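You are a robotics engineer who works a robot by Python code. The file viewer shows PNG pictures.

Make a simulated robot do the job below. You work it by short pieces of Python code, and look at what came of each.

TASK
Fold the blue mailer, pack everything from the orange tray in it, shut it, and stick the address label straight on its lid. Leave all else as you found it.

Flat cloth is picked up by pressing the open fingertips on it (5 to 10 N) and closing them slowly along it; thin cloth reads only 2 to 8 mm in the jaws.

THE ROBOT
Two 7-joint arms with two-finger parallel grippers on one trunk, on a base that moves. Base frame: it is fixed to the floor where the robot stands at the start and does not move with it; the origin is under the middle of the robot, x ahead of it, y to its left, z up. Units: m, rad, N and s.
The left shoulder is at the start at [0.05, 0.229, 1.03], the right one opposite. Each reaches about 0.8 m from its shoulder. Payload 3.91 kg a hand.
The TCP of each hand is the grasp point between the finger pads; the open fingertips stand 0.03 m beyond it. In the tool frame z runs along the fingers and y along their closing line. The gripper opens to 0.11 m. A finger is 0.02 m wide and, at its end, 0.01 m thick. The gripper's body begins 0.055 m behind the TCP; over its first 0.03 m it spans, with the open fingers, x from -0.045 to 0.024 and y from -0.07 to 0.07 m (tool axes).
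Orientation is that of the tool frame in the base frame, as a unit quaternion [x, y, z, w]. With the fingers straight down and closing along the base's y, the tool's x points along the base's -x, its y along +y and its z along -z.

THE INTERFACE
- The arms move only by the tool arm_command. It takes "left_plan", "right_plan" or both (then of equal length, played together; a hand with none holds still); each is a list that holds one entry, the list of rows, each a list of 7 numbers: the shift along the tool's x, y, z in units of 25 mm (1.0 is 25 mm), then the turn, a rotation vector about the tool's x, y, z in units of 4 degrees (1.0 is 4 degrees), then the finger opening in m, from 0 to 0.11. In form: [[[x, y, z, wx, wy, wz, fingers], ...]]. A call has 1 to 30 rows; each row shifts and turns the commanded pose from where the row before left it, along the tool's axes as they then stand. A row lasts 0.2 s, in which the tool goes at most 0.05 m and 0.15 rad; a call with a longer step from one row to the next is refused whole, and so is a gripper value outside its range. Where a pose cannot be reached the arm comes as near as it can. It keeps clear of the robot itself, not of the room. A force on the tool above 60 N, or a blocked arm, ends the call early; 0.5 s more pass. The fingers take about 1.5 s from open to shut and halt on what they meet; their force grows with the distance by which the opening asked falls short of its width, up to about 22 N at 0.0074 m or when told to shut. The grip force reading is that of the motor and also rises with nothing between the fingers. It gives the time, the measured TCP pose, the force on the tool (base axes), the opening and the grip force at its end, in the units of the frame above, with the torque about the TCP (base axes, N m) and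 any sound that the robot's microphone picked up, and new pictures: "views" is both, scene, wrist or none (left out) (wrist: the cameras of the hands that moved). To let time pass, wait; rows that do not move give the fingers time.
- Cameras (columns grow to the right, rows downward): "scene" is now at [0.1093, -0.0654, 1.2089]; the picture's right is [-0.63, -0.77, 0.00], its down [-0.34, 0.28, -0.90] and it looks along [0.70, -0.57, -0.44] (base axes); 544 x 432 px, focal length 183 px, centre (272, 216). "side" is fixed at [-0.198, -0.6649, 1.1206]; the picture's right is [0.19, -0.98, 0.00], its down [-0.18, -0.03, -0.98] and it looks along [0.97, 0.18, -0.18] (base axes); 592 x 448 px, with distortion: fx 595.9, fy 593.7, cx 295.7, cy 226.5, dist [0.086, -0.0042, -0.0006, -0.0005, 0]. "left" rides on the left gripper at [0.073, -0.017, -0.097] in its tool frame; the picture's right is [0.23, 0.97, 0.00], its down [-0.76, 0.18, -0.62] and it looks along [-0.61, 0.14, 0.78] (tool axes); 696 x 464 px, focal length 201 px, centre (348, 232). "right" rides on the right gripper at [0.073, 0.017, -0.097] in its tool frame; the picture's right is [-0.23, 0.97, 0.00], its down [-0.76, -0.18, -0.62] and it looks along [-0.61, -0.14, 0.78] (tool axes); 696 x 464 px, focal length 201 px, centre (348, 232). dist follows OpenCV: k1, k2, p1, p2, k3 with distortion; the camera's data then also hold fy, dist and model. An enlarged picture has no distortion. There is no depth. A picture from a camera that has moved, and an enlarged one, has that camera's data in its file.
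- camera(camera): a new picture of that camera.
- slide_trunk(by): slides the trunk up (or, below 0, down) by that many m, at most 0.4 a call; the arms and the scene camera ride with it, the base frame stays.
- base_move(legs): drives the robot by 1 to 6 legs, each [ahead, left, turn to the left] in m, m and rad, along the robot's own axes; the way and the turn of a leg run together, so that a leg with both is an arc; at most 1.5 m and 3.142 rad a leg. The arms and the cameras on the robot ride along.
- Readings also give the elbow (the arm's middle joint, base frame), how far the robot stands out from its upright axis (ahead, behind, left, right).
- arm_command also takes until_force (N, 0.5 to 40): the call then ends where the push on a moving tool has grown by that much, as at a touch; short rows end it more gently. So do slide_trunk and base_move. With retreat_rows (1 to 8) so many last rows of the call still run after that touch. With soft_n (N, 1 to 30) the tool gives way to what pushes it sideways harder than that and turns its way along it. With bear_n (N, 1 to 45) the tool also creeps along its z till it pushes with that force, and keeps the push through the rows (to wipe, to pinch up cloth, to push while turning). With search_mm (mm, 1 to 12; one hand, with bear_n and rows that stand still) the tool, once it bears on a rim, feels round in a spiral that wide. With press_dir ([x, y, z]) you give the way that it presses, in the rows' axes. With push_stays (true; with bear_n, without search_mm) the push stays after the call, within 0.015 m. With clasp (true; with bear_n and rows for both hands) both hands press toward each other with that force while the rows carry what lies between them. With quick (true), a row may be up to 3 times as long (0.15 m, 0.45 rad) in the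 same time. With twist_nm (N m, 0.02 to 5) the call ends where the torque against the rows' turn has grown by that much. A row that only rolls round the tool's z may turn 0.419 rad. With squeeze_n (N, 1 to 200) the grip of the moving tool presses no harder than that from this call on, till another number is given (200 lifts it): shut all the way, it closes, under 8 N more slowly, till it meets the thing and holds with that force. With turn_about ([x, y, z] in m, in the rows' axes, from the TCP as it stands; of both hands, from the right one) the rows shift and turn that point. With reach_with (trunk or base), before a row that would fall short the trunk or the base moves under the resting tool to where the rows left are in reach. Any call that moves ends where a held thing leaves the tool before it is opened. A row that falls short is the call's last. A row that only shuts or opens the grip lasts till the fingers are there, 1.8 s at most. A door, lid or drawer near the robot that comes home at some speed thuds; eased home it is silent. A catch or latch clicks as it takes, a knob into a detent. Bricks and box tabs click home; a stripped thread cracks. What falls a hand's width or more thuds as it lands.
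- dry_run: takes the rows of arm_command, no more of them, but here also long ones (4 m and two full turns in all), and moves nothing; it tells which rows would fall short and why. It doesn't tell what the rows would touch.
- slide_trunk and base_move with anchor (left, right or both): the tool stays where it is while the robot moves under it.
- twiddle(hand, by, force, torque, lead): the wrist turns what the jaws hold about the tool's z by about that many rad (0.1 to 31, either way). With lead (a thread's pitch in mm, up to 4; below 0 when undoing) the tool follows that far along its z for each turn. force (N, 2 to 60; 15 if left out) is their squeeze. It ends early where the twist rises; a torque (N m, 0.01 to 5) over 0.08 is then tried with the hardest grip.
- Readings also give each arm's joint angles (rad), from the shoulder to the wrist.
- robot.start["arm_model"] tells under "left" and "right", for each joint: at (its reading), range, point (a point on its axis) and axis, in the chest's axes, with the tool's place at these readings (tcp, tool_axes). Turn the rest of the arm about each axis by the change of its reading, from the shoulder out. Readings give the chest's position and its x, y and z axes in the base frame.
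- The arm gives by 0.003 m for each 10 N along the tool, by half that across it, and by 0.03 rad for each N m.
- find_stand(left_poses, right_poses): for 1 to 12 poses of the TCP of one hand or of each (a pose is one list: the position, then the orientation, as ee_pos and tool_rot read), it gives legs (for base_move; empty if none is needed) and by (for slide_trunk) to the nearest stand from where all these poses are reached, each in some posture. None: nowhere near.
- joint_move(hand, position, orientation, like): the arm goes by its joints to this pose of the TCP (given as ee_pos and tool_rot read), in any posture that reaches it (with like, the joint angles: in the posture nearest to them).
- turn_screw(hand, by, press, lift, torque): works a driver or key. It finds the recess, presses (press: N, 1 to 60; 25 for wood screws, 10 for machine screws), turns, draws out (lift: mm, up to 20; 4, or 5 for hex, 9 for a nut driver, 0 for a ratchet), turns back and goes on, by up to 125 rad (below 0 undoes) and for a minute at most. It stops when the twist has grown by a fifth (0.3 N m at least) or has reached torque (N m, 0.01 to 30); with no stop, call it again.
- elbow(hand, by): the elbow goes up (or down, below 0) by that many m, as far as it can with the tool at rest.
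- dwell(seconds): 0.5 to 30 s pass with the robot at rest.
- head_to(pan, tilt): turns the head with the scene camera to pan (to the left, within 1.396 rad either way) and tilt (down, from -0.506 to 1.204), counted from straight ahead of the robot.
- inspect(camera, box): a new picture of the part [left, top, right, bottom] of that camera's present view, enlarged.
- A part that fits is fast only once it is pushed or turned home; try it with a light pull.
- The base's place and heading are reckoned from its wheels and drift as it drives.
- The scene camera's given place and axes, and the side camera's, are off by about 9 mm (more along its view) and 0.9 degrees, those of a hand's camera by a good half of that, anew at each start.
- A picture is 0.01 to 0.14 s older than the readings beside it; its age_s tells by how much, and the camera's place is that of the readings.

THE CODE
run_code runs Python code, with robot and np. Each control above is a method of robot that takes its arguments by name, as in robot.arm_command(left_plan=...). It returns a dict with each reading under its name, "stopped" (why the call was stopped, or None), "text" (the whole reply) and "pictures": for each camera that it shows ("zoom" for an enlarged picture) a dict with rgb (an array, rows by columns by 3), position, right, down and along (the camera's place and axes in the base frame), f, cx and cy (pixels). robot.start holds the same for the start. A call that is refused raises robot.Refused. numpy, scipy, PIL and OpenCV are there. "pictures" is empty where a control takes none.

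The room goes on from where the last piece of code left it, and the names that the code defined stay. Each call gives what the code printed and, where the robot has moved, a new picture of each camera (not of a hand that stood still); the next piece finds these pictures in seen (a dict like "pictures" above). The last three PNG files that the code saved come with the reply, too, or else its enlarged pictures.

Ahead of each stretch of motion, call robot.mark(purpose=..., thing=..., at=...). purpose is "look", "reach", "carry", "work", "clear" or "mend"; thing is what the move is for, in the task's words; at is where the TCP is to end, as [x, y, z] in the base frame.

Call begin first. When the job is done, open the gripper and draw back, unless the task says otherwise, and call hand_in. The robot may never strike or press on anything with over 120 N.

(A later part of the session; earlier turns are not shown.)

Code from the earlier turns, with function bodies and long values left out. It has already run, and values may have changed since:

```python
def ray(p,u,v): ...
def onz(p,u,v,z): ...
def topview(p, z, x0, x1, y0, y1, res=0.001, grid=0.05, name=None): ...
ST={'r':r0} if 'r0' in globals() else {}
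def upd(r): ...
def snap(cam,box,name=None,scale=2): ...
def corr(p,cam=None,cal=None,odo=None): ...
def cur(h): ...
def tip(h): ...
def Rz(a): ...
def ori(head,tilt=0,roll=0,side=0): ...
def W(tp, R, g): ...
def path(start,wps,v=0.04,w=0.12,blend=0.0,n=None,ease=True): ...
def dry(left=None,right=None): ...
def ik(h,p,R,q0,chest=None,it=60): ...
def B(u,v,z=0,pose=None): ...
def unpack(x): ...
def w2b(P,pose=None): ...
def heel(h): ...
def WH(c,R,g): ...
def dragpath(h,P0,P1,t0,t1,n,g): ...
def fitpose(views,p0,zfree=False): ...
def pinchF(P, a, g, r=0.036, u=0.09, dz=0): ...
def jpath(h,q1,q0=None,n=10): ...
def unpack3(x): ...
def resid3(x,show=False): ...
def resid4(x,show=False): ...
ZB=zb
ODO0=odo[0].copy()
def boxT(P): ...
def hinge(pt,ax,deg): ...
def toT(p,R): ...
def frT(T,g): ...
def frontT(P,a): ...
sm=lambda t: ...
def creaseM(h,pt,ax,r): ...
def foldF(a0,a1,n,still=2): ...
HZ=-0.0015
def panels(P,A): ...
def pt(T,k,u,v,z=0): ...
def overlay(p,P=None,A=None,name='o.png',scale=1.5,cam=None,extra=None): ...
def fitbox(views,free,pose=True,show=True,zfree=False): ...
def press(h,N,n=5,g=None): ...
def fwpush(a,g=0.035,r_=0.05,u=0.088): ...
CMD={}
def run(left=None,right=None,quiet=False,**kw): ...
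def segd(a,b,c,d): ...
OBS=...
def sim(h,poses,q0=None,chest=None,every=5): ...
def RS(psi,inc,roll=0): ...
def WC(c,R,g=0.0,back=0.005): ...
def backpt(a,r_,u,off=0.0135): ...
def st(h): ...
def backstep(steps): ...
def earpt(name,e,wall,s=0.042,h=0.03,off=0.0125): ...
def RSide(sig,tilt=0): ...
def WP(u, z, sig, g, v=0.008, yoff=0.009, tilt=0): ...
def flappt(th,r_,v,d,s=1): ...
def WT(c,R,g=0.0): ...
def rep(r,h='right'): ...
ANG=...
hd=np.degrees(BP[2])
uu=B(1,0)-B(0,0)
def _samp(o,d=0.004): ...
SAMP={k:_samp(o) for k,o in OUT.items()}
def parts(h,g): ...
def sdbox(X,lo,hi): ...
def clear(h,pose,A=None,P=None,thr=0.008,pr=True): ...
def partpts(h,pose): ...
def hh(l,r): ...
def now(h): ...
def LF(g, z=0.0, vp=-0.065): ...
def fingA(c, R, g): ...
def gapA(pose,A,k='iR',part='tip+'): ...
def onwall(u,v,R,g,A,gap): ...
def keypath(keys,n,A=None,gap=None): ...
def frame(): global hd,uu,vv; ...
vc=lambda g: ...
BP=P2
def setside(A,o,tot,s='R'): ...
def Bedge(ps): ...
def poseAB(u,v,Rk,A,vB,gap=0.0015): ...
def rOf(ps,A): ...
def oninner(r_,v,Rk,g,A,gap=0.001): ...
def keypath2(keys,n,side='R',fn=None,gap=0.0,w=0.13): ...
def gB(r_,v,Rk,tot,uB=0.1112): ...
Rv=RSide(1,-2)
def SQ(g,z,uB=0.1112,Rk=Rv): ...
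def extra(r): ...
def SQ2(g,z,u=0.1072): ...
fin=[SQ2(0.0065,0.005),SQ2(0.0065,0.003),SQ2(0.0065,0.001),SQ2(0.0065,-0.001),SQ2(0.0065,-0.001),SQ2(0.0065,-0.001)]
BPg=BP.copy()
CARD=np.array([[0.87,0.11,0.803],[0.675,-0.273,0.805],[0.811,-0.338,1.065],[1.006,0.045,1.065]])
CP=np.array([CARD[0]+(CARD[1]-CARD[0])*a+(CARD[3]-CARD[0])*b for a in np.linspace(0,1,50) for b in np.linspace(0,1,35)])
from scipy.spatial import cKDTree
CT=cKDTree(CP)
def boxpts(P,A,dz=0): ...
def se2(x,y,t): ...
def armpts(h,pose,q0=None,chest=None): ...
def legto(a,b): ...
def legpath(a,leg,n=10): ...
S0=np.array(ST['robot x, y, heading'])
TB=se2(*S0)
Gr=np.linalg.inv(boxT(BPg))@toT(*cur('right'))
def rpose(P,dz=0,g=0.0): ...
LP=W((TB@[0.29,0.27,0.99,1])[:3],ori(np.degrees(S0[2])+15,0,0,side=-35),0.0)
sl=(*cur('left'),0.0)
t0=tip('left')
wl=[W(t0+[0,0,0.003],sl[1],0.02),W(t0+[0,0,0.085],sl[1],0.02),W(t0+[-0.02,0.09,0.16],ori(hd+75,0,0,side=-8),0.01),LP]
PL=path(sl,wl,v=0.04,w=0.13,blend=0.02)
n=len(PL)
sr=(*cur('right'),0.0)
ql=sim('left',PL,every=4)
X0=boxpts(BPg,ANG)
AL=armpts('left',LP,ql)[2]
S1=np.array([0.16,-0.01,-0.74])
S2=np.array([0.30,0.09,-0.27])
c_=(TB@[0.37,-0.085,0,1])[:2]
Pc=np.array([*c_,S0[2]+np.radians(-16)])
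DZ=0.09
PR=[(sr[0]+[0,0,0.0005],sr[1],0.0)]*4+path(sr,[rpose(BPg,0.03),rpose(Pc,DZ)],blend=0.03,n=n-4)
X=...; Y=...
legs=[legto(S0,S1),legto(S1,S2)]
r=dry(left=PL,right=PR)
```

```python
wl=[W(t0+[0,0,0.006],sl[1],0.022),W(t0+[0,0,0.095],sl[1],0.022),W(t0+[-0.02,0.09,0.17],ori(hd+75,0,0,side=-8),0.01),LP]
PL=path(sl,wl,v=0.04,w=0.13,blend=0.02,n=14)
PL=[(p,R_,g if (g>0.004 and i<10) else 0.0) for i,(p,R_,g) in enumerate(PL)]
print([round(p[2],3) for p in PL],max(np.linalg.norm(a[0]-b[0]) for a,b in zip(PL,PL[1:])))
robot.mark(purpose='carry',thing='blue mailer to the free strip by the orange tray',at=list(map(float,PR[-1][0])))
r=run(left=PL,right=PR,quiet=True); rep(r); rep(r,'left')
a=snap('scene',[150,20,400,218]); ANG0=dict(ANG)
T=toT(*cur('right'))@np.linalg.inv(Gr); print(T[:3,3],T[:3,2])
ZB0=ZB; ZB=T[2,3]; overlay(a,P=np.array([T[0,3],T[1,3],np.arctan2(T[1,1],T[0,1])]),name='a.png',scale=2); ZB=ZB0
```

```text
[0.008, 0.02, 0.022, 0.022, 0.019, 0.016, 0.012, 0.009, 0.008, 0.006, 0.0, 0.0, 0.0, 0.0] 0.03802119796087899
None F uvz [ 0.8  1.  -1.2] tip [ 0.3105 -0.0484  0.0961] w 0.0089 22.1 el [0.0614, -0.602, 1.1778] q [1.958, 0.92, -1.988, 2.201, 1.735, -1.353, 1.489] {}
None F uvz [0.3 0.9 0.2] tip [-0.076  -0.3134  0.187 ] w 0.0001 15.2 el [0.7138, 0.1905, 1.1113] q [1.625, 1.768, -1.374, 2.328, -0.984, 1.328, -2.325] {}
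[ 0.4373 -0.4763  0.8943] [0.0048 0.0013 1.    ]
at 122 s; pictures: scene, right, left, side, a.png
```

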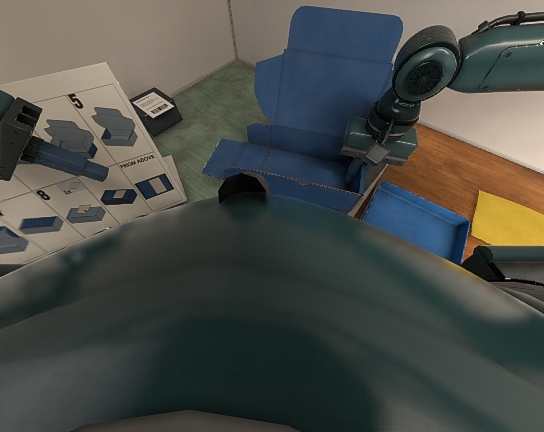

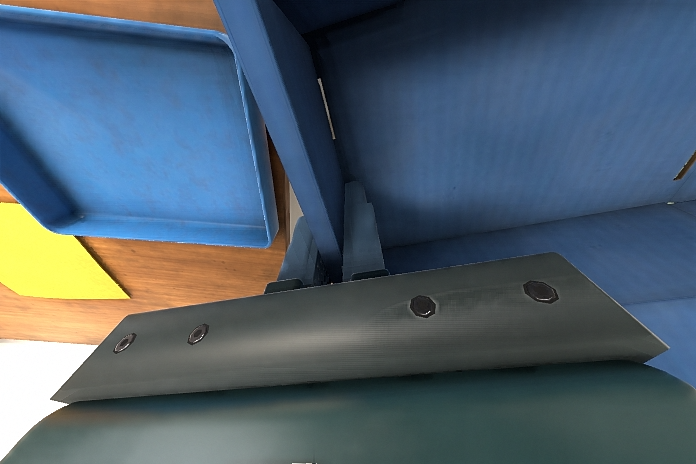

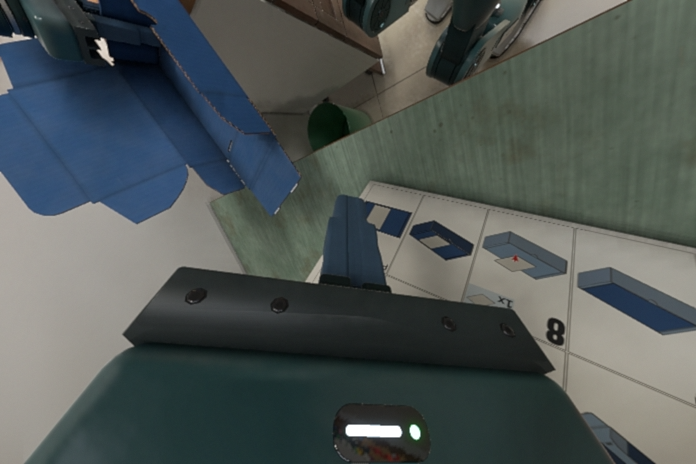

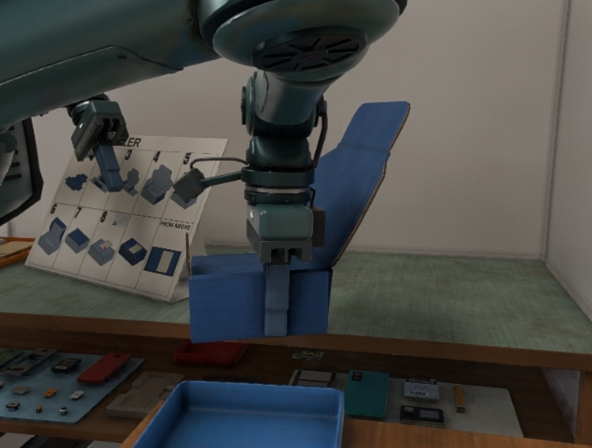

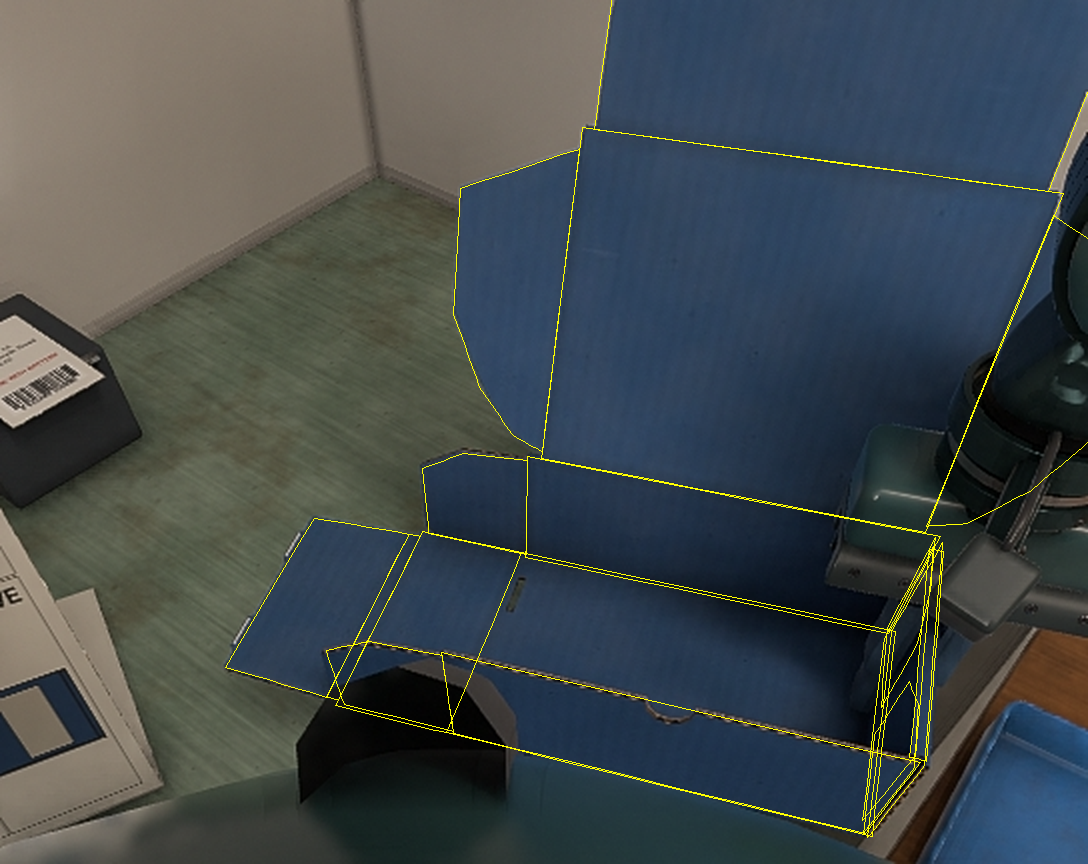

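```python
lab1=snap('scene',[120,80,190,136],'lab.png',2); LAB=[lab1]
def chestat(S,z=1.11): return (np.array([S[0],S[1],z]),Rz(S[2]))
Pn=np.array([0.685,0.12,0.0])
for S in([0.30,0.09,-0.27],[0.29,0.12,-0.35]):
    ch=chestat(S); print(S); q=np.array(ST['left_joint angles'])
    for nm,tp,Rk in[('a',B(-.15,-.085,.035,Pn),ori(0,0,0,side=-35)),('b',B(-.15,.085,.035,Pn),ori(0,10,0,side=-45)),('c',B(-.26,0,-.02,Pn),ori(0,0,0,side=-50)),('d',B(-.11,0,.11,Pn),ori(0,0,0,side=-40)),('e',B(-.105,0,.005,Pn),ori(0)),
                 ('cable',[.85,.27,.81],ori(90)),('batt',[.93,.30,.81],ori(0,5)),('chg',[1.02,.31,.81],ori(0,15)),('phone',[.98,.23,.81],ori(0,10))]:
        p,_,_=W(tp,Rk,0); q,e,pts=ik('left',p,Rk,q,ch); print('  ',nm,'e%.3f'%e,q.round(2),'el',pts[3].round(2))
    q=np.array(ST['right_joint angles'])
    for nm,tp,Rk in[('hold',B(.105,.013,.003,Pn),ori(0)),('label',[.95,-.43,.873],ori(0,85,90)),('label2',[.95,-.43,.873],ori(-10,85,90))]:
        p,_,_=W(tp,Rk,0); q,e,pts=ik('right',p,Rk,q,ch); print('  ',nm,'e%.3f'%e,q.round(2),'el',pts[3].round(2))
```

```text
[0.3, 0.09, -0.27]
   a e0.000 [ 1.23  1.88 -1.73  2.49 -1.38  0.76 -2.52] el [0.42 0.61 1.13]
   b e0.000 [ 1.33  1.57 -1.74  1.99 -0.99  0.64 -2.84] el [0.51 0.59 1.1 ]
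   c e0.013 [ 2.79  2.52 -2.48  1.78 -1.53  1.8  -3.  ] el [0.39 0.5  0.87]
   d e0.000 [ 2.32  1.68 -2.4   2.3  -1.21  1.03 -2.36] el [0.49 0.6  1.08]
   e e0.000 [ 1.93  0.99 -2.3   2.26 -1.7   1.12 -1.64] el [0.65 0.49 1.16]
   cable e0.000 [ 1.82  0.92 -2.17  1.62 -1.43  1.16 -0.67] el [0.66 0.47 1.15]
   batt e0.000 [ 1.69  0.87 -2.04  1.31 -1.45  1.16 -2.46] el [0.67 0.46 1.13]
   chg e0.000 [ 1.59  0.73 -1.97  0.95 -1.46  1.04 -2.64] el [0.7  0.42 1.11]
   phone e0.000 [ 1.61  0.64 -1.96  1.08 -1.48  1.13 -2.43] el [0.7  0.39 1.11]
   hold e0.000 [ 1.64  0.12 -1.92  1.62  1.63 -1.22  1.22] el [ 0.58 -0.24  1.13]
   label e0.000 [ 1.16  0.7  -1.57  0.86  1.2   0.33  1.85] el [ 0.46 -0.38  1.01]
   label2 e0.000 [ 0.94  0.66 -1.09  0.99  2.02  0.21  0.7 ] el [ 0.44 -0.37  0.97]
[0.29, 0.12, -0.35]
   a e0.007 [ 1.15  1.89 -1.69  2.51 -1.46  0.68 -2.39] el [0.45 0.63 1.14]
   b e0.000 [ 1.27  1.62 -1.7   2.04 -1.04  0.58 -2.75] el [0.53 0.61 1.11]
   c e0.004 [ 2.7   2.56 -2.43  1.85 -1.52  1.75 -3.  ] el [0.39 0.54 0.9 ]
   d e0.000 [ 2.32  1.73 -2.38  2.34 -1.28  1.02 -2.26] el [0.51 0.61 1.08]
   e e0.000 [ 1.92  0.99 -2.3   2.26 -1.7   1.12 -1.57] el [0.67 0.49 1.16]
   cable e0.000 [ 1.82  0.97 -2.18  1.65 -1.45  1.17 -0.61] el [0.67 0.49 1.15]
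   batt e0.000 [ 1.7   0.93 -2.05  1.34 -1.46  1.16 -2.4 ] el [0.68 0.47 1.13]
   chg e0.000 [ 1.61  0.79 -1.98  1.   -1.48  1.04 -2.57] el [0.7  0.43 1.11]
   phone e0.000 [ 1.62  0.69 -1.97  1.11 -1.49  1.13 -2.37] el [0.71 0.41 1.11]
   hold e0.000 [ 1.63  0.09 -1.92  1.54  1.65 -1.23  1.08] el [ 0.55 -0.23  1.12]
   label e0.000 [ 1.06  0.28 -0.35  0.29  2.25 -0.54 -0.31] el [ 0.49 -0.28  0.98]
   label2 e0.000 [ 0.91  0.3  -0.43  0.62  2.17 -0.19 -0.1 ] el [ 0.46 -0.28  0.94]
at 122 s; pictures: lab.png
```

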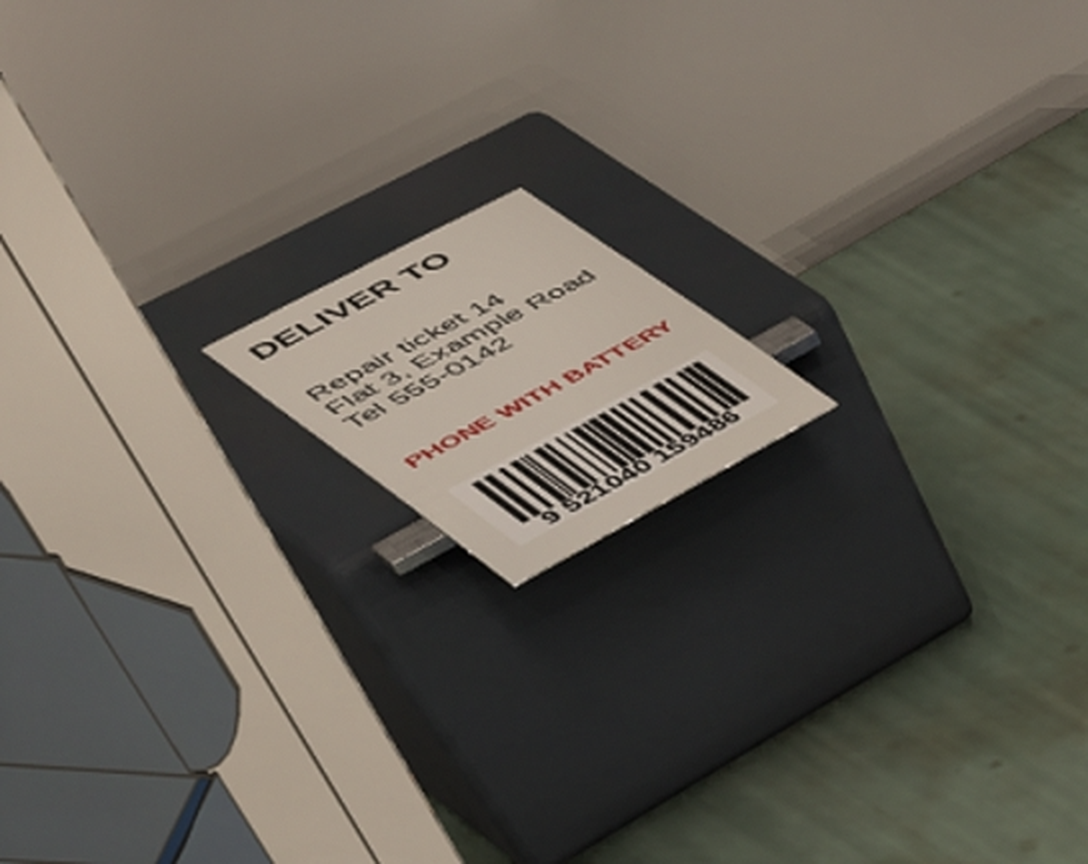

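```python
LAB.append(snap('side',[230,215,320,283]))
S0=np.array(ST['robot x, y, heading']); legs=[legto(S0,S1),legto(S1,S2)]
T=se2(*S2)@np.linalg.inv(se2(*S0)); 
robot.mark(purpose='carry',thing='blue mailer to the free strip by the orange tray',at=list(map(float,(T@[*cur('right')[0],1])[:3])))
r=upd(robot.base_move(legs=legs)); CMD.clear(); print(r['stopped'],r['robot x, y, heading'],r['chest position'],r['stands out'],r.get('heard'),r['right_gripper_width'])
a=snap('scene',[60,20,400,290],'a.png',2.4); l=snap('left',[0,0,696,464],'l.png',1.7)
```

```text
None [0.3015, 0.0875, -0.262] [0.3016, 0.0848, 1.1088] [0.405, 0.295, 0.6, 0.531] None 0.0089
at 125 s; pictures: scene, right, left, side, a.png, l.png
```

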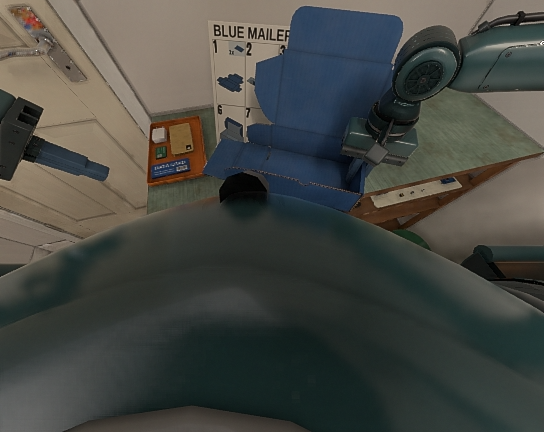

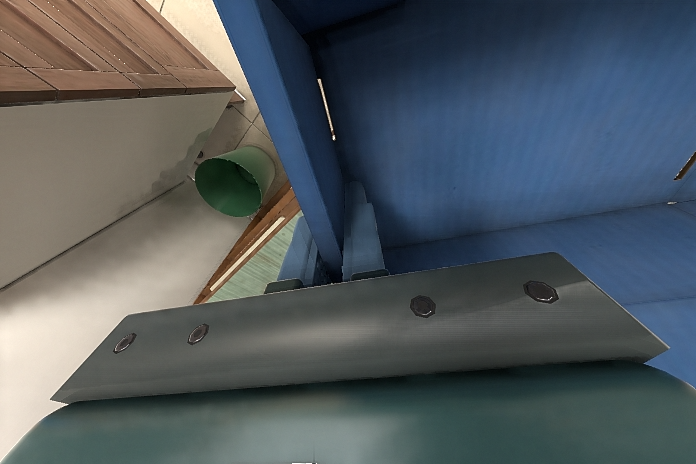

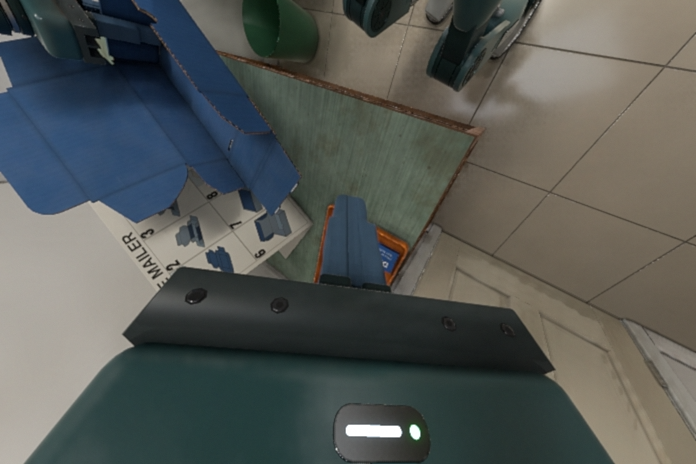

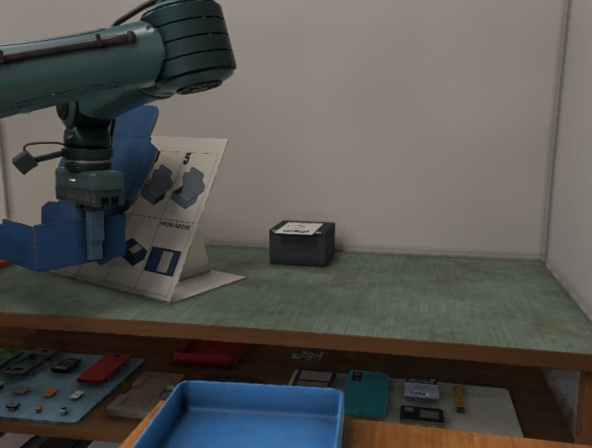

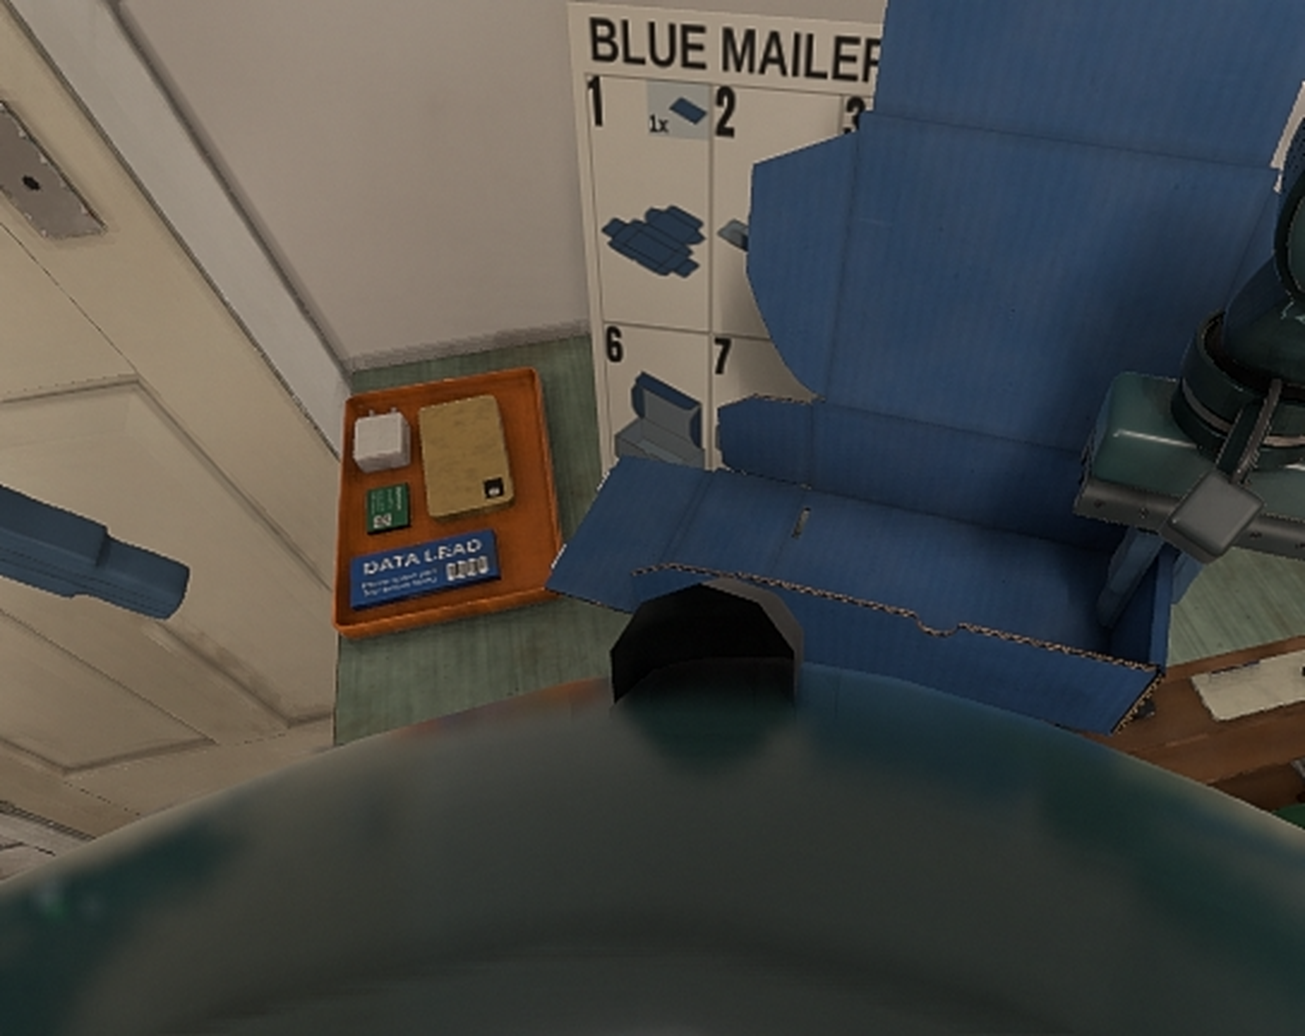

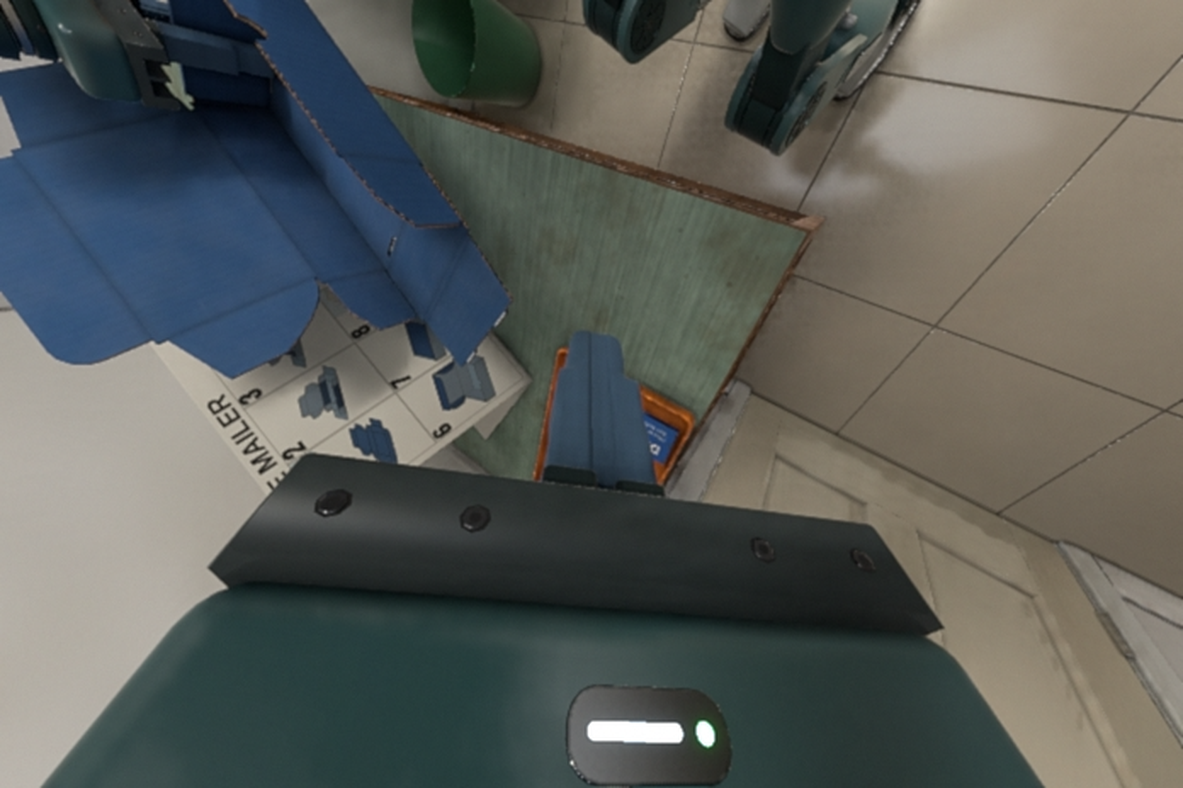

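```python
lc=corr(l); ac=corr(a); ZT=0.799
for nm,uv in[('bench corner',(826,218)),('bench front',(600,153)),('front2',(380,88)),('bench left',(745,352)),('card BL',(531,378)),('card b2',(492,329)),('card foot',(487,437))]:
    print(nm,onz(lc,uv[0]/1.7,uv[1]/1.7,ZT+0.002).round(4))
for nm,uv in[('bench back-left',(350,372)),('bench left',(334,740)),('back',(588,333)),('front',(1170,668)),('front',(1300,636))]:
    print(nm,onz(ac,uv[0]/2.4,uv[1]/2.4,ZT).round(4))
print('card TL at 1.065',onz(ac,569/2.4,2/2.4,1.065))
s1=snap('side',[0,90,260,310],'s.png',2); overlay_T=toT(*cur('right'))@np.linalg.inv(Gr)
t1=snap('scene',[135,100,225,195],'t.png',2.4)
print(ODO0,overlay_T[:3,3],np.degrees(np.arctan2(overlay_T[1,1],overlay_T[0,1])))
```

```text
bench corner [0.5946 0.3234 0.801 ]
bench front [0.597  0.1395 0.801 ]
front2 [ 0.5995 -0.1652  0.801 ]
bench left [0.702  0.3214 0.801 ]
card BL [0.8575 0.1019 0.801 ]
card b2 [0.819  0.0269 0.801 ]
card foot [1.0252 0.0288 0.801 ]
bench back-left [1.1121 0.3228 0.799 ]
bench left [0.6971 0.3195 0.799 ]
back [1.1146 0.0949 0.799 ]
front [ 0.6026 -0.2766  0.799 ]
front [ 0.6039 -0.3859  0.799 ]
card TL at 1.065 [0.9917 0.044  1.065 ]
[-0.0061  0.0001 -0.0136] [ 0.6361 -0.0958  0.8925] -31.11631059098401
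at 125 s; pictures: s.png, t.png
```

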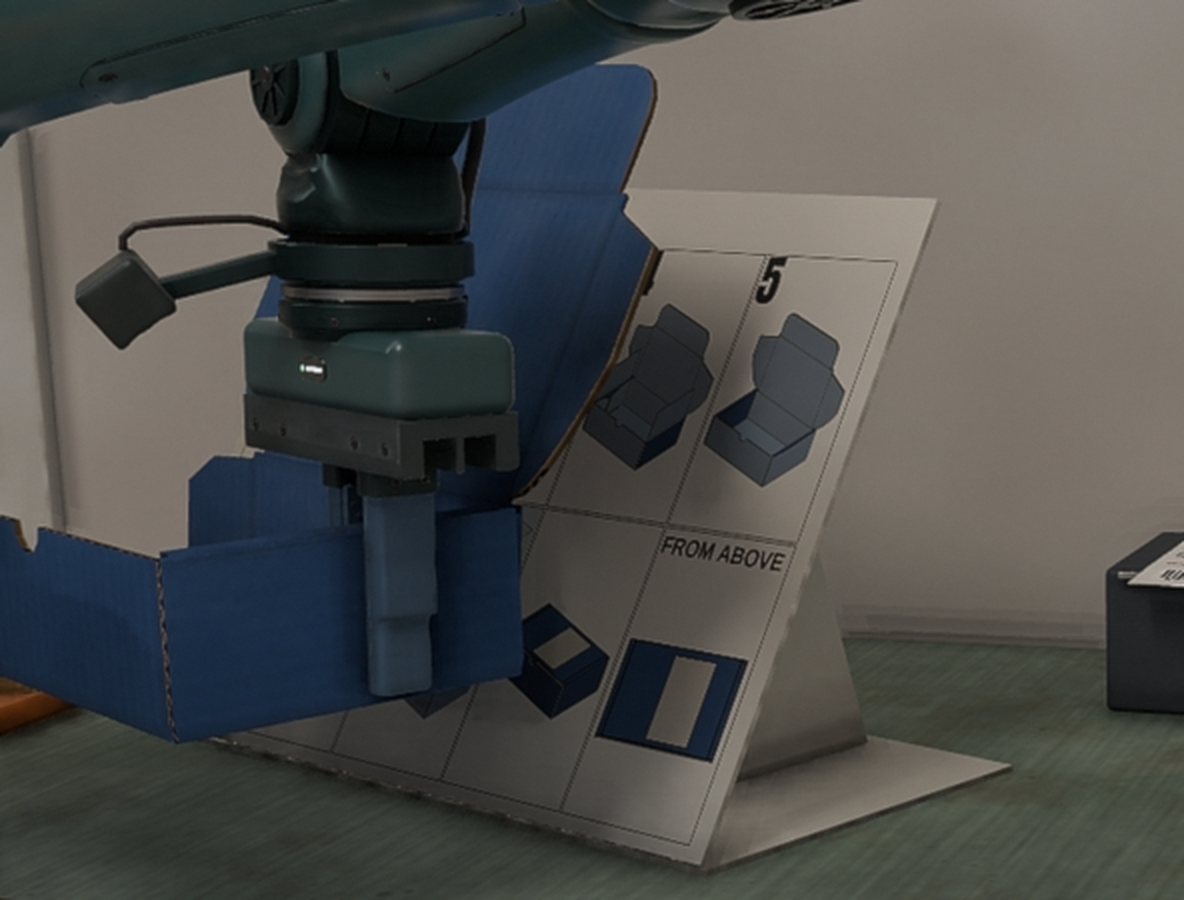

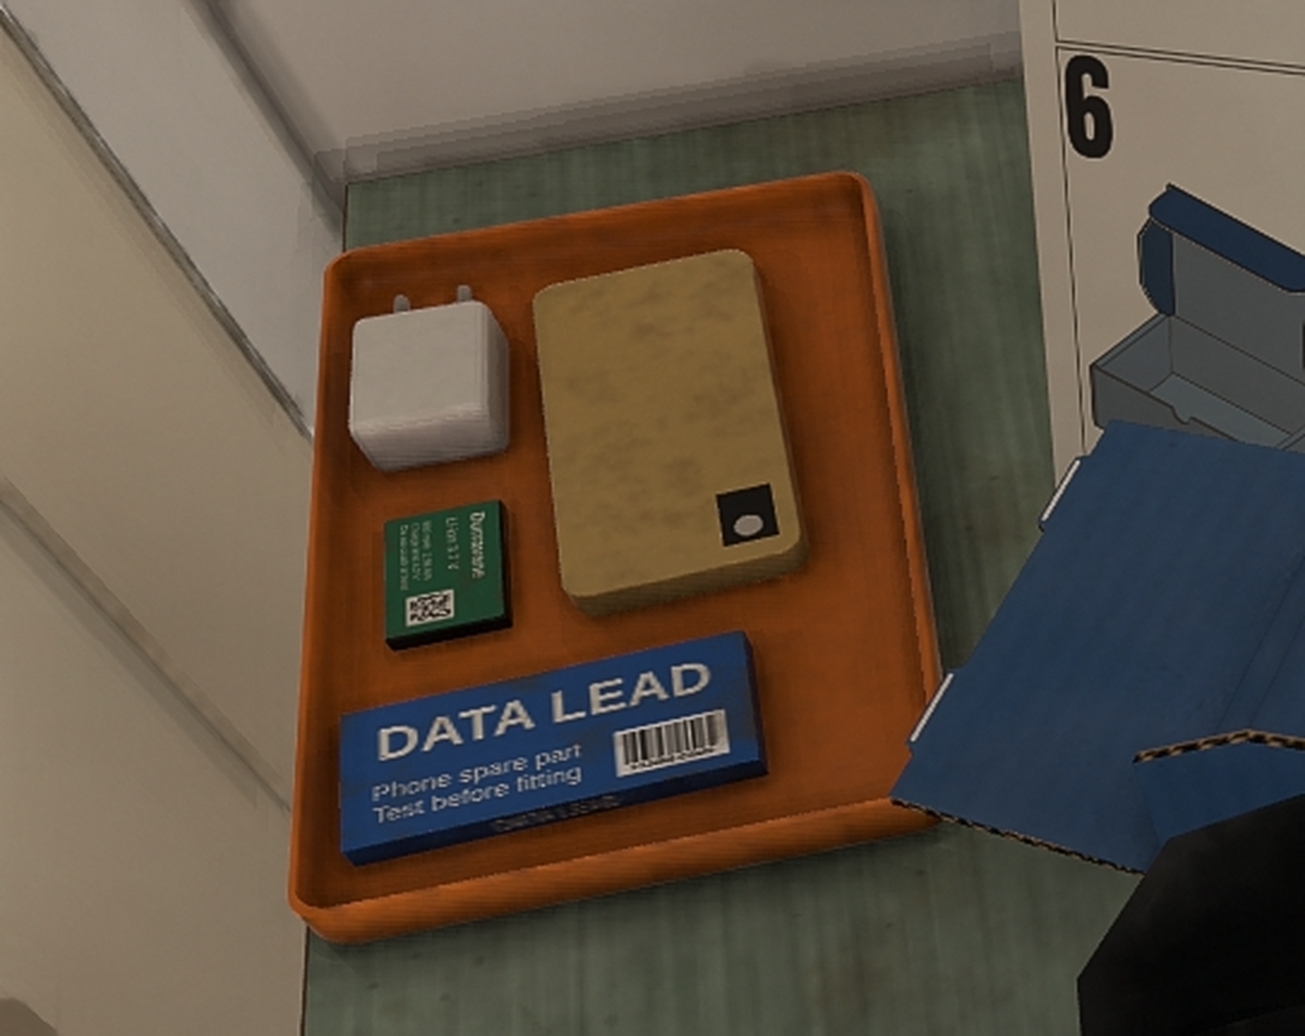

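```python
tc=corr(t1); ZF=0.802
def height(top,bot,p=tc,s=2.4,z0=ZF):
    X=onz(p,bot[0]/s,bot[1]/s,z0); o,d=ray(p,top[0]/s,top[1]/s); t=(X[:2]-o[:2])@d[:2]/(d[:2]@d[:2]); return o[2]+t*d[2]
IT={}
for nm,tops,pairs in[('lead',[(340,713),(744,630),(757,762),(341,849)],[((757,762),(768,774)),((341,849),(352,865))]),
   ('batt',[(385,518),(499,499),(504,616),(386,640)],[((504,616),(512,627)),((386,640),(394,651))]),
   ('chg',[(352,320),(487,298),(490,410),(350,432)],[((490,410),(511,452)),((350,432),(373,474))]),
   ('phone',[(531,291),(751,246),(800,545),(565,600)],[((800,545),(811,566)),((565,600),(578,619))])]:
    z=np.mean([height(*p) for p in pairs]); C=np.array([onz(tc,u/2.4,v/2.4,z) for u,v in tops]); IT[nm]=C
    ex=(C[0]-C[3]+C[1]-C[2])/2; ey=(C[0]-C[1]+C[3]-C[2])/2
    print(nm,'h %.4f'%(z-ZF),'c',C.mean(0).round(4),'lx %.4f ly %.4f'%(np.linalg.norm(ex),np.linalg.norm(ey)),'ang %.1f %.1f'%(np.degrees(np.arctan2(ex[1],ex[0])),np.degrees(np.arctan2(ey[1],ey[0]))-90))
zr=height((292,908),(312,940),z0=0.799); print('rim',zr,[onz(tc,u/2.4,v/2.4,zr).round(3) for u,v in[(328,256),(870,168),(945,797),(287,915)]])
print('prongs',[onz(tc,u/2.4,v/2.4,0.815).round(3) for u,v in[(400,295),(464,286)]])
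topview(tc,0.812,0.76,1.12,0.08,0.36,res=0.0004,grid=0.02,name='tv.png')
```

```text
lead h 0.0058 c [0.8349 0.2527 0.8078] lx 0.0502 ly 0.1102 ang 1.6 1.3
batt h 0.0043 c [0.9108 0.2822 0.8063] lx 0.0498 ly 0.0327 ang 1.7 0.4
chg h 0.0147 c [0.9877 0.2847 0.8167] lx 0.0518 ly 0.0404 ang 1.1 -0.7
phone h 0.0078 c [0.9563 0.2168 0.8098] lx 0.1395 ly 0.0679 ang 3.1 3.9
rim 0.810859705234109 [array([1.056, 0.317, 0.811]), array([1.056, 0.146, 0.811]), array([0.783, 0.148, 0.811]), array([0.787, 0.318, 0.811])]
prongs [array([1.024, 0.292, 0.815]), array([1.024, 0.273, 0.815])]
at 125 s; pictures: tv.png
```

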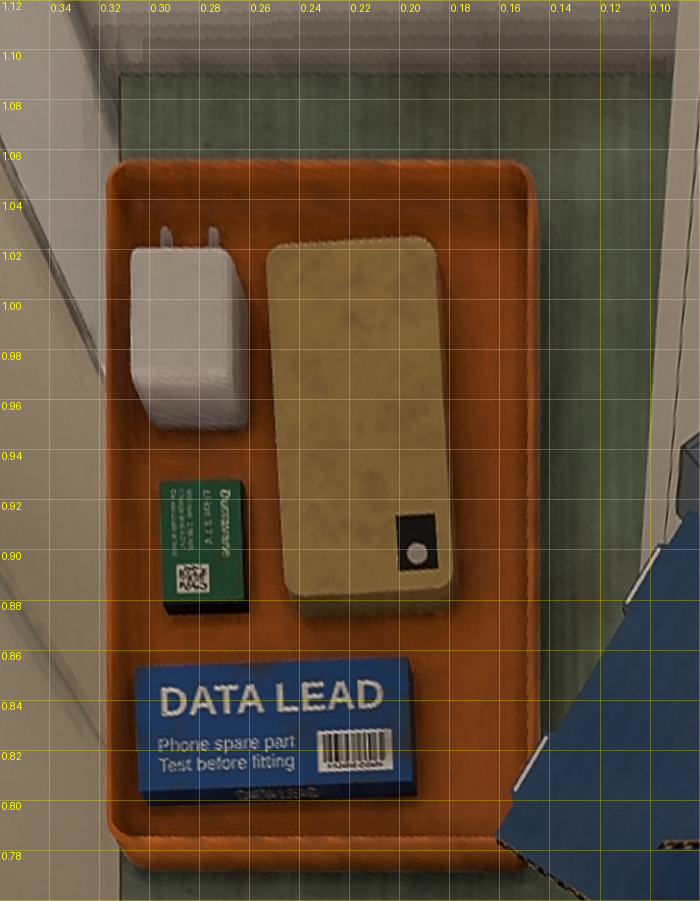

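```python
CARD=np.array([[0.8575,0.102,0.803],[0.665,-0.279,0.805],[0.80,-0.343,1.065],[0.9917,0.044,1.065]])
CP=np.array([CARD[0]+(CARD[1]-CARD[0])*a+(CARD[3]-CARD[0])*b for a in np.linspace(0,1,80) for b in np.linspace(0,1,55)]); CT=cKDTree(CP)
OBS.clear(); OBS.update(card=(CARD[1],CARD[2]),cardtop=(CARD[2],CARD[3]),cardL=(CARD[0],CARD[3]))
BP=np.array([0.678,0.04,np.radians(-8)]); frame()
def dist(h,pose,A,panel,names,P=None):
    p,R,g=pose; T=panels(BP if P is None else P,A); PP=parts(h,g); d=9
    for k in([panel] if isinstance(panel,str) else panel):
        X=((T[k]@SAMP[k].T).T[:,:3]-p)@R
        d=min(d,min(sdbox(X,*PP[n]).min() for n in names)-0.0015)
    return d
FING=['tip+','tip-','mid+','mid-']
def touch(h,panel,u,v,Rk,A,g=0.0,gap=0.0,side=-1,names=FING):
    T=panels(BP,A)[panel]; n=T[:3,2]*side; c=(T@[u,v,HZ,1])[:3]; d=0.03
    for _ in range(6): d-=dist(h,WC(c+n*d,Rk,g),A,panel,names)-gap
    return WC(c+n*d,Rk,g)
def earpose(nm,e,Rk,s=0.044,h=0.028,gap=0.0):
    A=dict(ANG); A[nm]=e; sv=1 if nm[1]=='B' else -1
    return touch('left',nm,-0.106-s,sv*(0.068+h),Rk,A,gap=gap),A
def SL(lean,yaw=0,fw=0): # leans out to the left; yaw: roll about the fingers
    return ori(hd,fw,-yaw,side=-lean)
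for nm,Rk in[('eFL',SL(30,10,0)),('eBL',SL(45,15,8))]:
    for e in(0,30,60,90,120,150,165):
        ps,A=earpose(nm,e,Rk); q,er,pts=ik('left',ps[0],ps[1],np.array(ST['left_joint angles']))
        print(nm,e,w2b(ps[0]+0.03*ps[1][:,2]).round(3),clear('left',ps,A,pr=False,thr=0.01),'e%.3f'%er,q.round(2))
```

```text
eFL 0 [-0.147 -0.081  0.022] {'tip+/eFL': 1.9, 'mid+/eFL': 2.9, 'tip-/eFL': -0.0, 'mid-/eFL': 1.5} e0.000 [ 1.29  1.48 -1.72  2.45 -1.64  0.87 -1.96]
eFL 30 [-0.15  -0.061  0.022] {'tip+/eFL': 6.5, 'tip-/eFL': 0.0, 'mid-/eFL': 6.7} e0.000 [ 1.31  1.45 -1.7   2.39 -1.58  0.88 -2.01]
eFL 60 [-0.14  -0.038  0.022] {'tip+/eFL': 9.2, 'tip-/eFL': 0.0} e0.000 [ 1.32  1.37 -1.68  2.32 -1.56  0.89 -2.  ]
eFL 90 [-0.117 -0.024  0.022] {'tip+/eFL': 8.4, 'tip-/eFL': 0.0, 'mid-/eFL': 8.9} e0.000 [ 1.33  1.27 -1.67  2.27 -1.58  0.9  -1.92]
eFL 120 [-0.095 -0.022  0.022] {'tip+/eFL': 5.4, 'tip-/eFL': 0.0, 'mid-/eFL': 7.7} e0.000 [ 1.33  1.19 -1.67  2.27 -1.63  0.9  -1.83]
eFL 150 [-0.072 -0.034  0.022] {'tip+/eFL': 2.4, 'mid+/eFL': 9.7, 'tip-/eFL': 0.0, 'mid-/eFL': 6.0} e0.000 [ 1.33  1.13 -1.67  2.3  -1.71  0.9  -1.7 ]
eFL 165 [-0.064 -0.045  0.022] {'tip+/F': 10.0, 'mid+/F': 9.0, 'tip+/eFL': 0.3, 'mid+/eFL': 4.4, 'tip-/eFL': 0.0, 'mid-/eFL': 3.6} e0.000 [ 1.32  1.11 -1.67  2.34 -1.77  0.9  -1.63]
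eBL 0 [-0.146  0.088  0.022] {'tip+/eBL': 0.0, 'mid+/eBL': 0.1, 'tip-/eBL': 0.9, 'mid-/eBL': 0.9} e0.000 [ 1.29  1.26 -1.67  1.88 -1.08  0.67 -2.46]
eBL 30 [-0.147  0.061  0.024] {'tip+/eBL': 1.8, 'mid+/eBL': 7.4, 'tip-/eBL': 0.0, 'mid-/eBL': 7.1} e0.000 [ 1.3   1.33 -1.7   1.99 -1.13  0.64 -2.42]
eBL 60 [-0.137  0.04   0.025] {'tip+/eBL': 3.8, 'tip-/eBL': 0.0} e0.000 [ 1.3   1.35 -1.72  2.07 -1.21  0.6  -2.33]
eBL 90 [-0.116  0.027  0.026] {'tip+/eBL': 6.2, 'tip-/eBL': 0.0} e0.000 [ 1.3   1.33 -1.72  2.14 -1.33  0.57 -2.19]
eBL 120 [-0.092  0.026  0.026] {'tip+/eBL': 6.7, 'tip-/eBL': 0.0} e0.000 [ 1.29  1.26 -1.72  2.16 -1.45  0.55 -2.04]
eBL 150 [-0.072  0.036  0.026] {'tip+/eBL': 4.7, 'tip-/eBL': 0.0} e0.000 [ 1.29  1.19 -1.71  2.13 -1.51  0.55 -1.95]
eBL 165 [-0.064  0.046  0.025] {'back/dL': 4.0, 'tip+/eBL': 3.0, 'tip-/eBL': 0.0, 'mid-/eBL': 7.5} e0.000 [ 1.29  1.14 -1.7   2.09 -1.51  0.55 -1.94]
at 125 s; pictures: none, as the robot has not moved
```

```python
RF_=SL(30,8,0); RB_=SL(45,12,10)
def rpose(P,dz=0,g=0.0,tipdeg=0):
    T=boxT(P)@hinge([0.1105,0,-0.003],[0,1,0],tipdeg)@Gr; T[2,3]+=dz; return frT(T,g)
sr=(*cur('right'),0.0); sl=(*cur('left'),0.0); print(tip('left'))
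Pm=BP+[-0.025,-0.01,0]
PR=path(sr,[rpose(Pm,0.045),rpose(BP,0.018),rpose(BP,0.001,tipdeg=-0.3)],v=0.03,blend=0.012); 
e0=earpose('eFL',0,RF_,gap=0.012)[0]
PL=path(sl,[(e0[0]+[-0.015,0.02,0.06],RF_,0.0),e0],blend=0.02,n=len(PR)); print(len(PR))
X0=boxpts(BP,ANG); T0=toT(*rpose(BP)[:2])
for i,(l_,r_) in enumerate(zip(PL,PR)):
    T=toT(*r_[:2])@np.linalg.inv(T0); X=X0@T[:3,:3].T+T[:3,3]; Y=np.vstack(list(partpts('left',l_).values())); Z=np.vstack(list(partpts('right',r_).values()))
    print(i,'box-card %.3f'%CT.query(X)[0].min(),'box-left %.3f'%cKDTree(X).query(Y)[0].min(),'right-card %.3f'%CT.query(Z)[0].min(),'max x low %.3f'%X[X[:,2]<X[:,2].min()+0.01,0].max())
ql=sim('left',PL,every=10); qr=sim('right',PR,every=10)
```

```text
[0.6562 0.271  0.9876]
8
0 box-card 0.074 box-left 0.145 right-card 0.123 max x low 0.806
1 box-card 0.078 box-left 0.109 right-card 0.118 max x low 0.795
2 box-card 0.074 box-left 0.079 right-card 0.113 max x low 0.782
3 box-card 0.070 box-left 0.053 right-card 0.108 max x low 0.769
4 box-card 0.066 box-left 0.019 right-card 0.103 max x low 0.754
5 box-card 0.054 box-left 0.011 right-card 0.091 max x low 0.755
6 box-card 0.035 box-left 0.017 right-card 0.074 max x low 0.770
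7 box-card 0.033 box-left 0.014 right-card 0.067 max x low 0.771
0 e0.000 [ 1.61  1.77 -1.39  2.36 -1.02  1.29 -2.31] el [0.45 0.6  1.11] wr [0.66 0.39 1.16]
3 e0.012 [ 1.37  1.73 -1.44  2.51 -1.25  1.08 -2.17] el [0.46 0.6  1.12] wr [0.63 0.35 1.1 ]
4 e0.030 [ 1.24  1.69 -1.42  2.51 -1.37  1.01 -2.1 ] el [0.48 0.6  1.12] wr [0.63 0.34 1.08]
5 e0.023 [ 1.11  1.62 -1.4   2.51 -1.5   0.95 -2.05] el [0.49 0.59 1.11] wr [0.63 0.33 1.05]
7 e0.000 [ 0.94  1.51 -1.37  2.49 -1.67  0.88 -1.98] el [0.52 0.58 1.09] wr [0.62 0.31 1.01]
{}
0 e0.000 [ 1.93  0.87 -1.97  2.18  1.73 -1.34  1.48] el [ 0.43 -0.42  1.18] wr [ 0.61 -0.19  1.11]
7 e0.000 [ 1.64  0.38 -1.91  1.8   1.6  -1.25  1.28] el [ 0.55 -0.32  1.12] wr [ 0.68 -0.07  1.03]
{}
at 125 s; pictures: none, as the robot has not moved
```

```python
RF_=SL(36,8,-5)
e0=earpose('eFL',0,RF_,gap=0.012)[0]
PL=path(sl,[(e0[0]+[0.0,0.035,0.075],RF_,0.0)],n=len(PR))
ql=sim('left',PL+path(PL[-1],[e0]),every=4)
for i,(l_,r_) in enumerate(zip(PL,PR)):
    T=toT(*r_[:2])@np.linalg.inv(T0); X=X0@T[:3,:3].T+T[:3,3]; Y=np.vstack(list(partpts('left',l_).values())); print('%.3f'%cKDTree(X).query(Y)[0].min(),end=' ')
robot.mark(purpose='carry',thing='blue mailer onto the bench',at=list(map(float,PR[-1][0])))
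r=run(left=PL,right=PR,quiet=True); rep(r); rep(r,'left')
r=press('right',15,n=3); 
a=snap('scene',[180,40,380,199]); overlay(a,name='a.png',scale=2.4); l=snap('left',[0,0,696,464]); overlay(l,name='l.png',scale=1.7)
```

```text
0 e0.000 [ 1.61  1.77 -1.39  2.34 -0.99  1.31 -2.32] el [0.45 0.6  1.11] wr [0.66 0.39 1.16]
4 e0.000 [ 1.52  1.76 -1.51  2.43 -1.07  1.17 -2.33] el [0.45 0.6  1.11] wr [0.65 0.37 1.11]
8 e0.000 [ 1.41  1.7  -1.62  2.46 -1.19  1.03 -2.32] el [0.47 0.6  1.11] wr [0.64 0.35 1.06]
11 e0.000 [ 1.27  1.52 -1.74  2.41 -1.42  0.82 -2.24] el [0.52 0.58 1.1 ] wr [0.64 0.32 1.  ]
{}
0.149 0.122 0.099 0.081 0.063 0.050 0.053 0.059 None F uvz [-0.5  0.6 -0.7] tip [0.1061 0.0114 0.0054] w 0.0089 21.9 el [0.5509, -0.3178, 1.133] q [1.679, 0.368, -1.963, 1.812, 1.625, -1.21, 1.283] {}
None F uvz [-0.3  0.3  0.7] tip [-0.1828 -0.1007  0.0992] w 0.0001 15.6 el [0.4598, 0.5963, 1.1101] q [1.421, 1.731, -1.576, 2.461, -1.141, 1.072, -2.34] {}
t=128.4 stopped=None
 l p=[0.6072, 0.2515, 0.9244] tip=[0.6023 0.2344 0.9002] z=[-0.16 -0.57 -0.81] F=[1.0, -0.3, -0.7] T=[0.01, 0.01, 0.0] w=0.0001 g=15.8 el=[0.4606, 0.6009, 1.1143]
 r p=[0.6765, -0.0678, 0.8341] tip=[ 0.6755 -0.0675  0.8041] z=[-0.03  0.01 -1.  ] F=[-3.4, -3.0, 18.1] T=[-0.12, 0.19, -0.02] w=0.0089 g=21.4 el=[0.5533, -0.316, 1.13]
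 left_mean force: [0.34, 0.01, -0.25]
 right_mean force: [-1.43, -1.51, 9.58]
 right_still pressing with: 15
 right joints allow a turn about the tool's z of: [1.745, -4.189]
 stops so far: 1
   right rows 3 err [ 0.001  -0.0009 -0.0032] 0.0
at 128 s; pictures: scene, right, left, side, a.png, l.png
```

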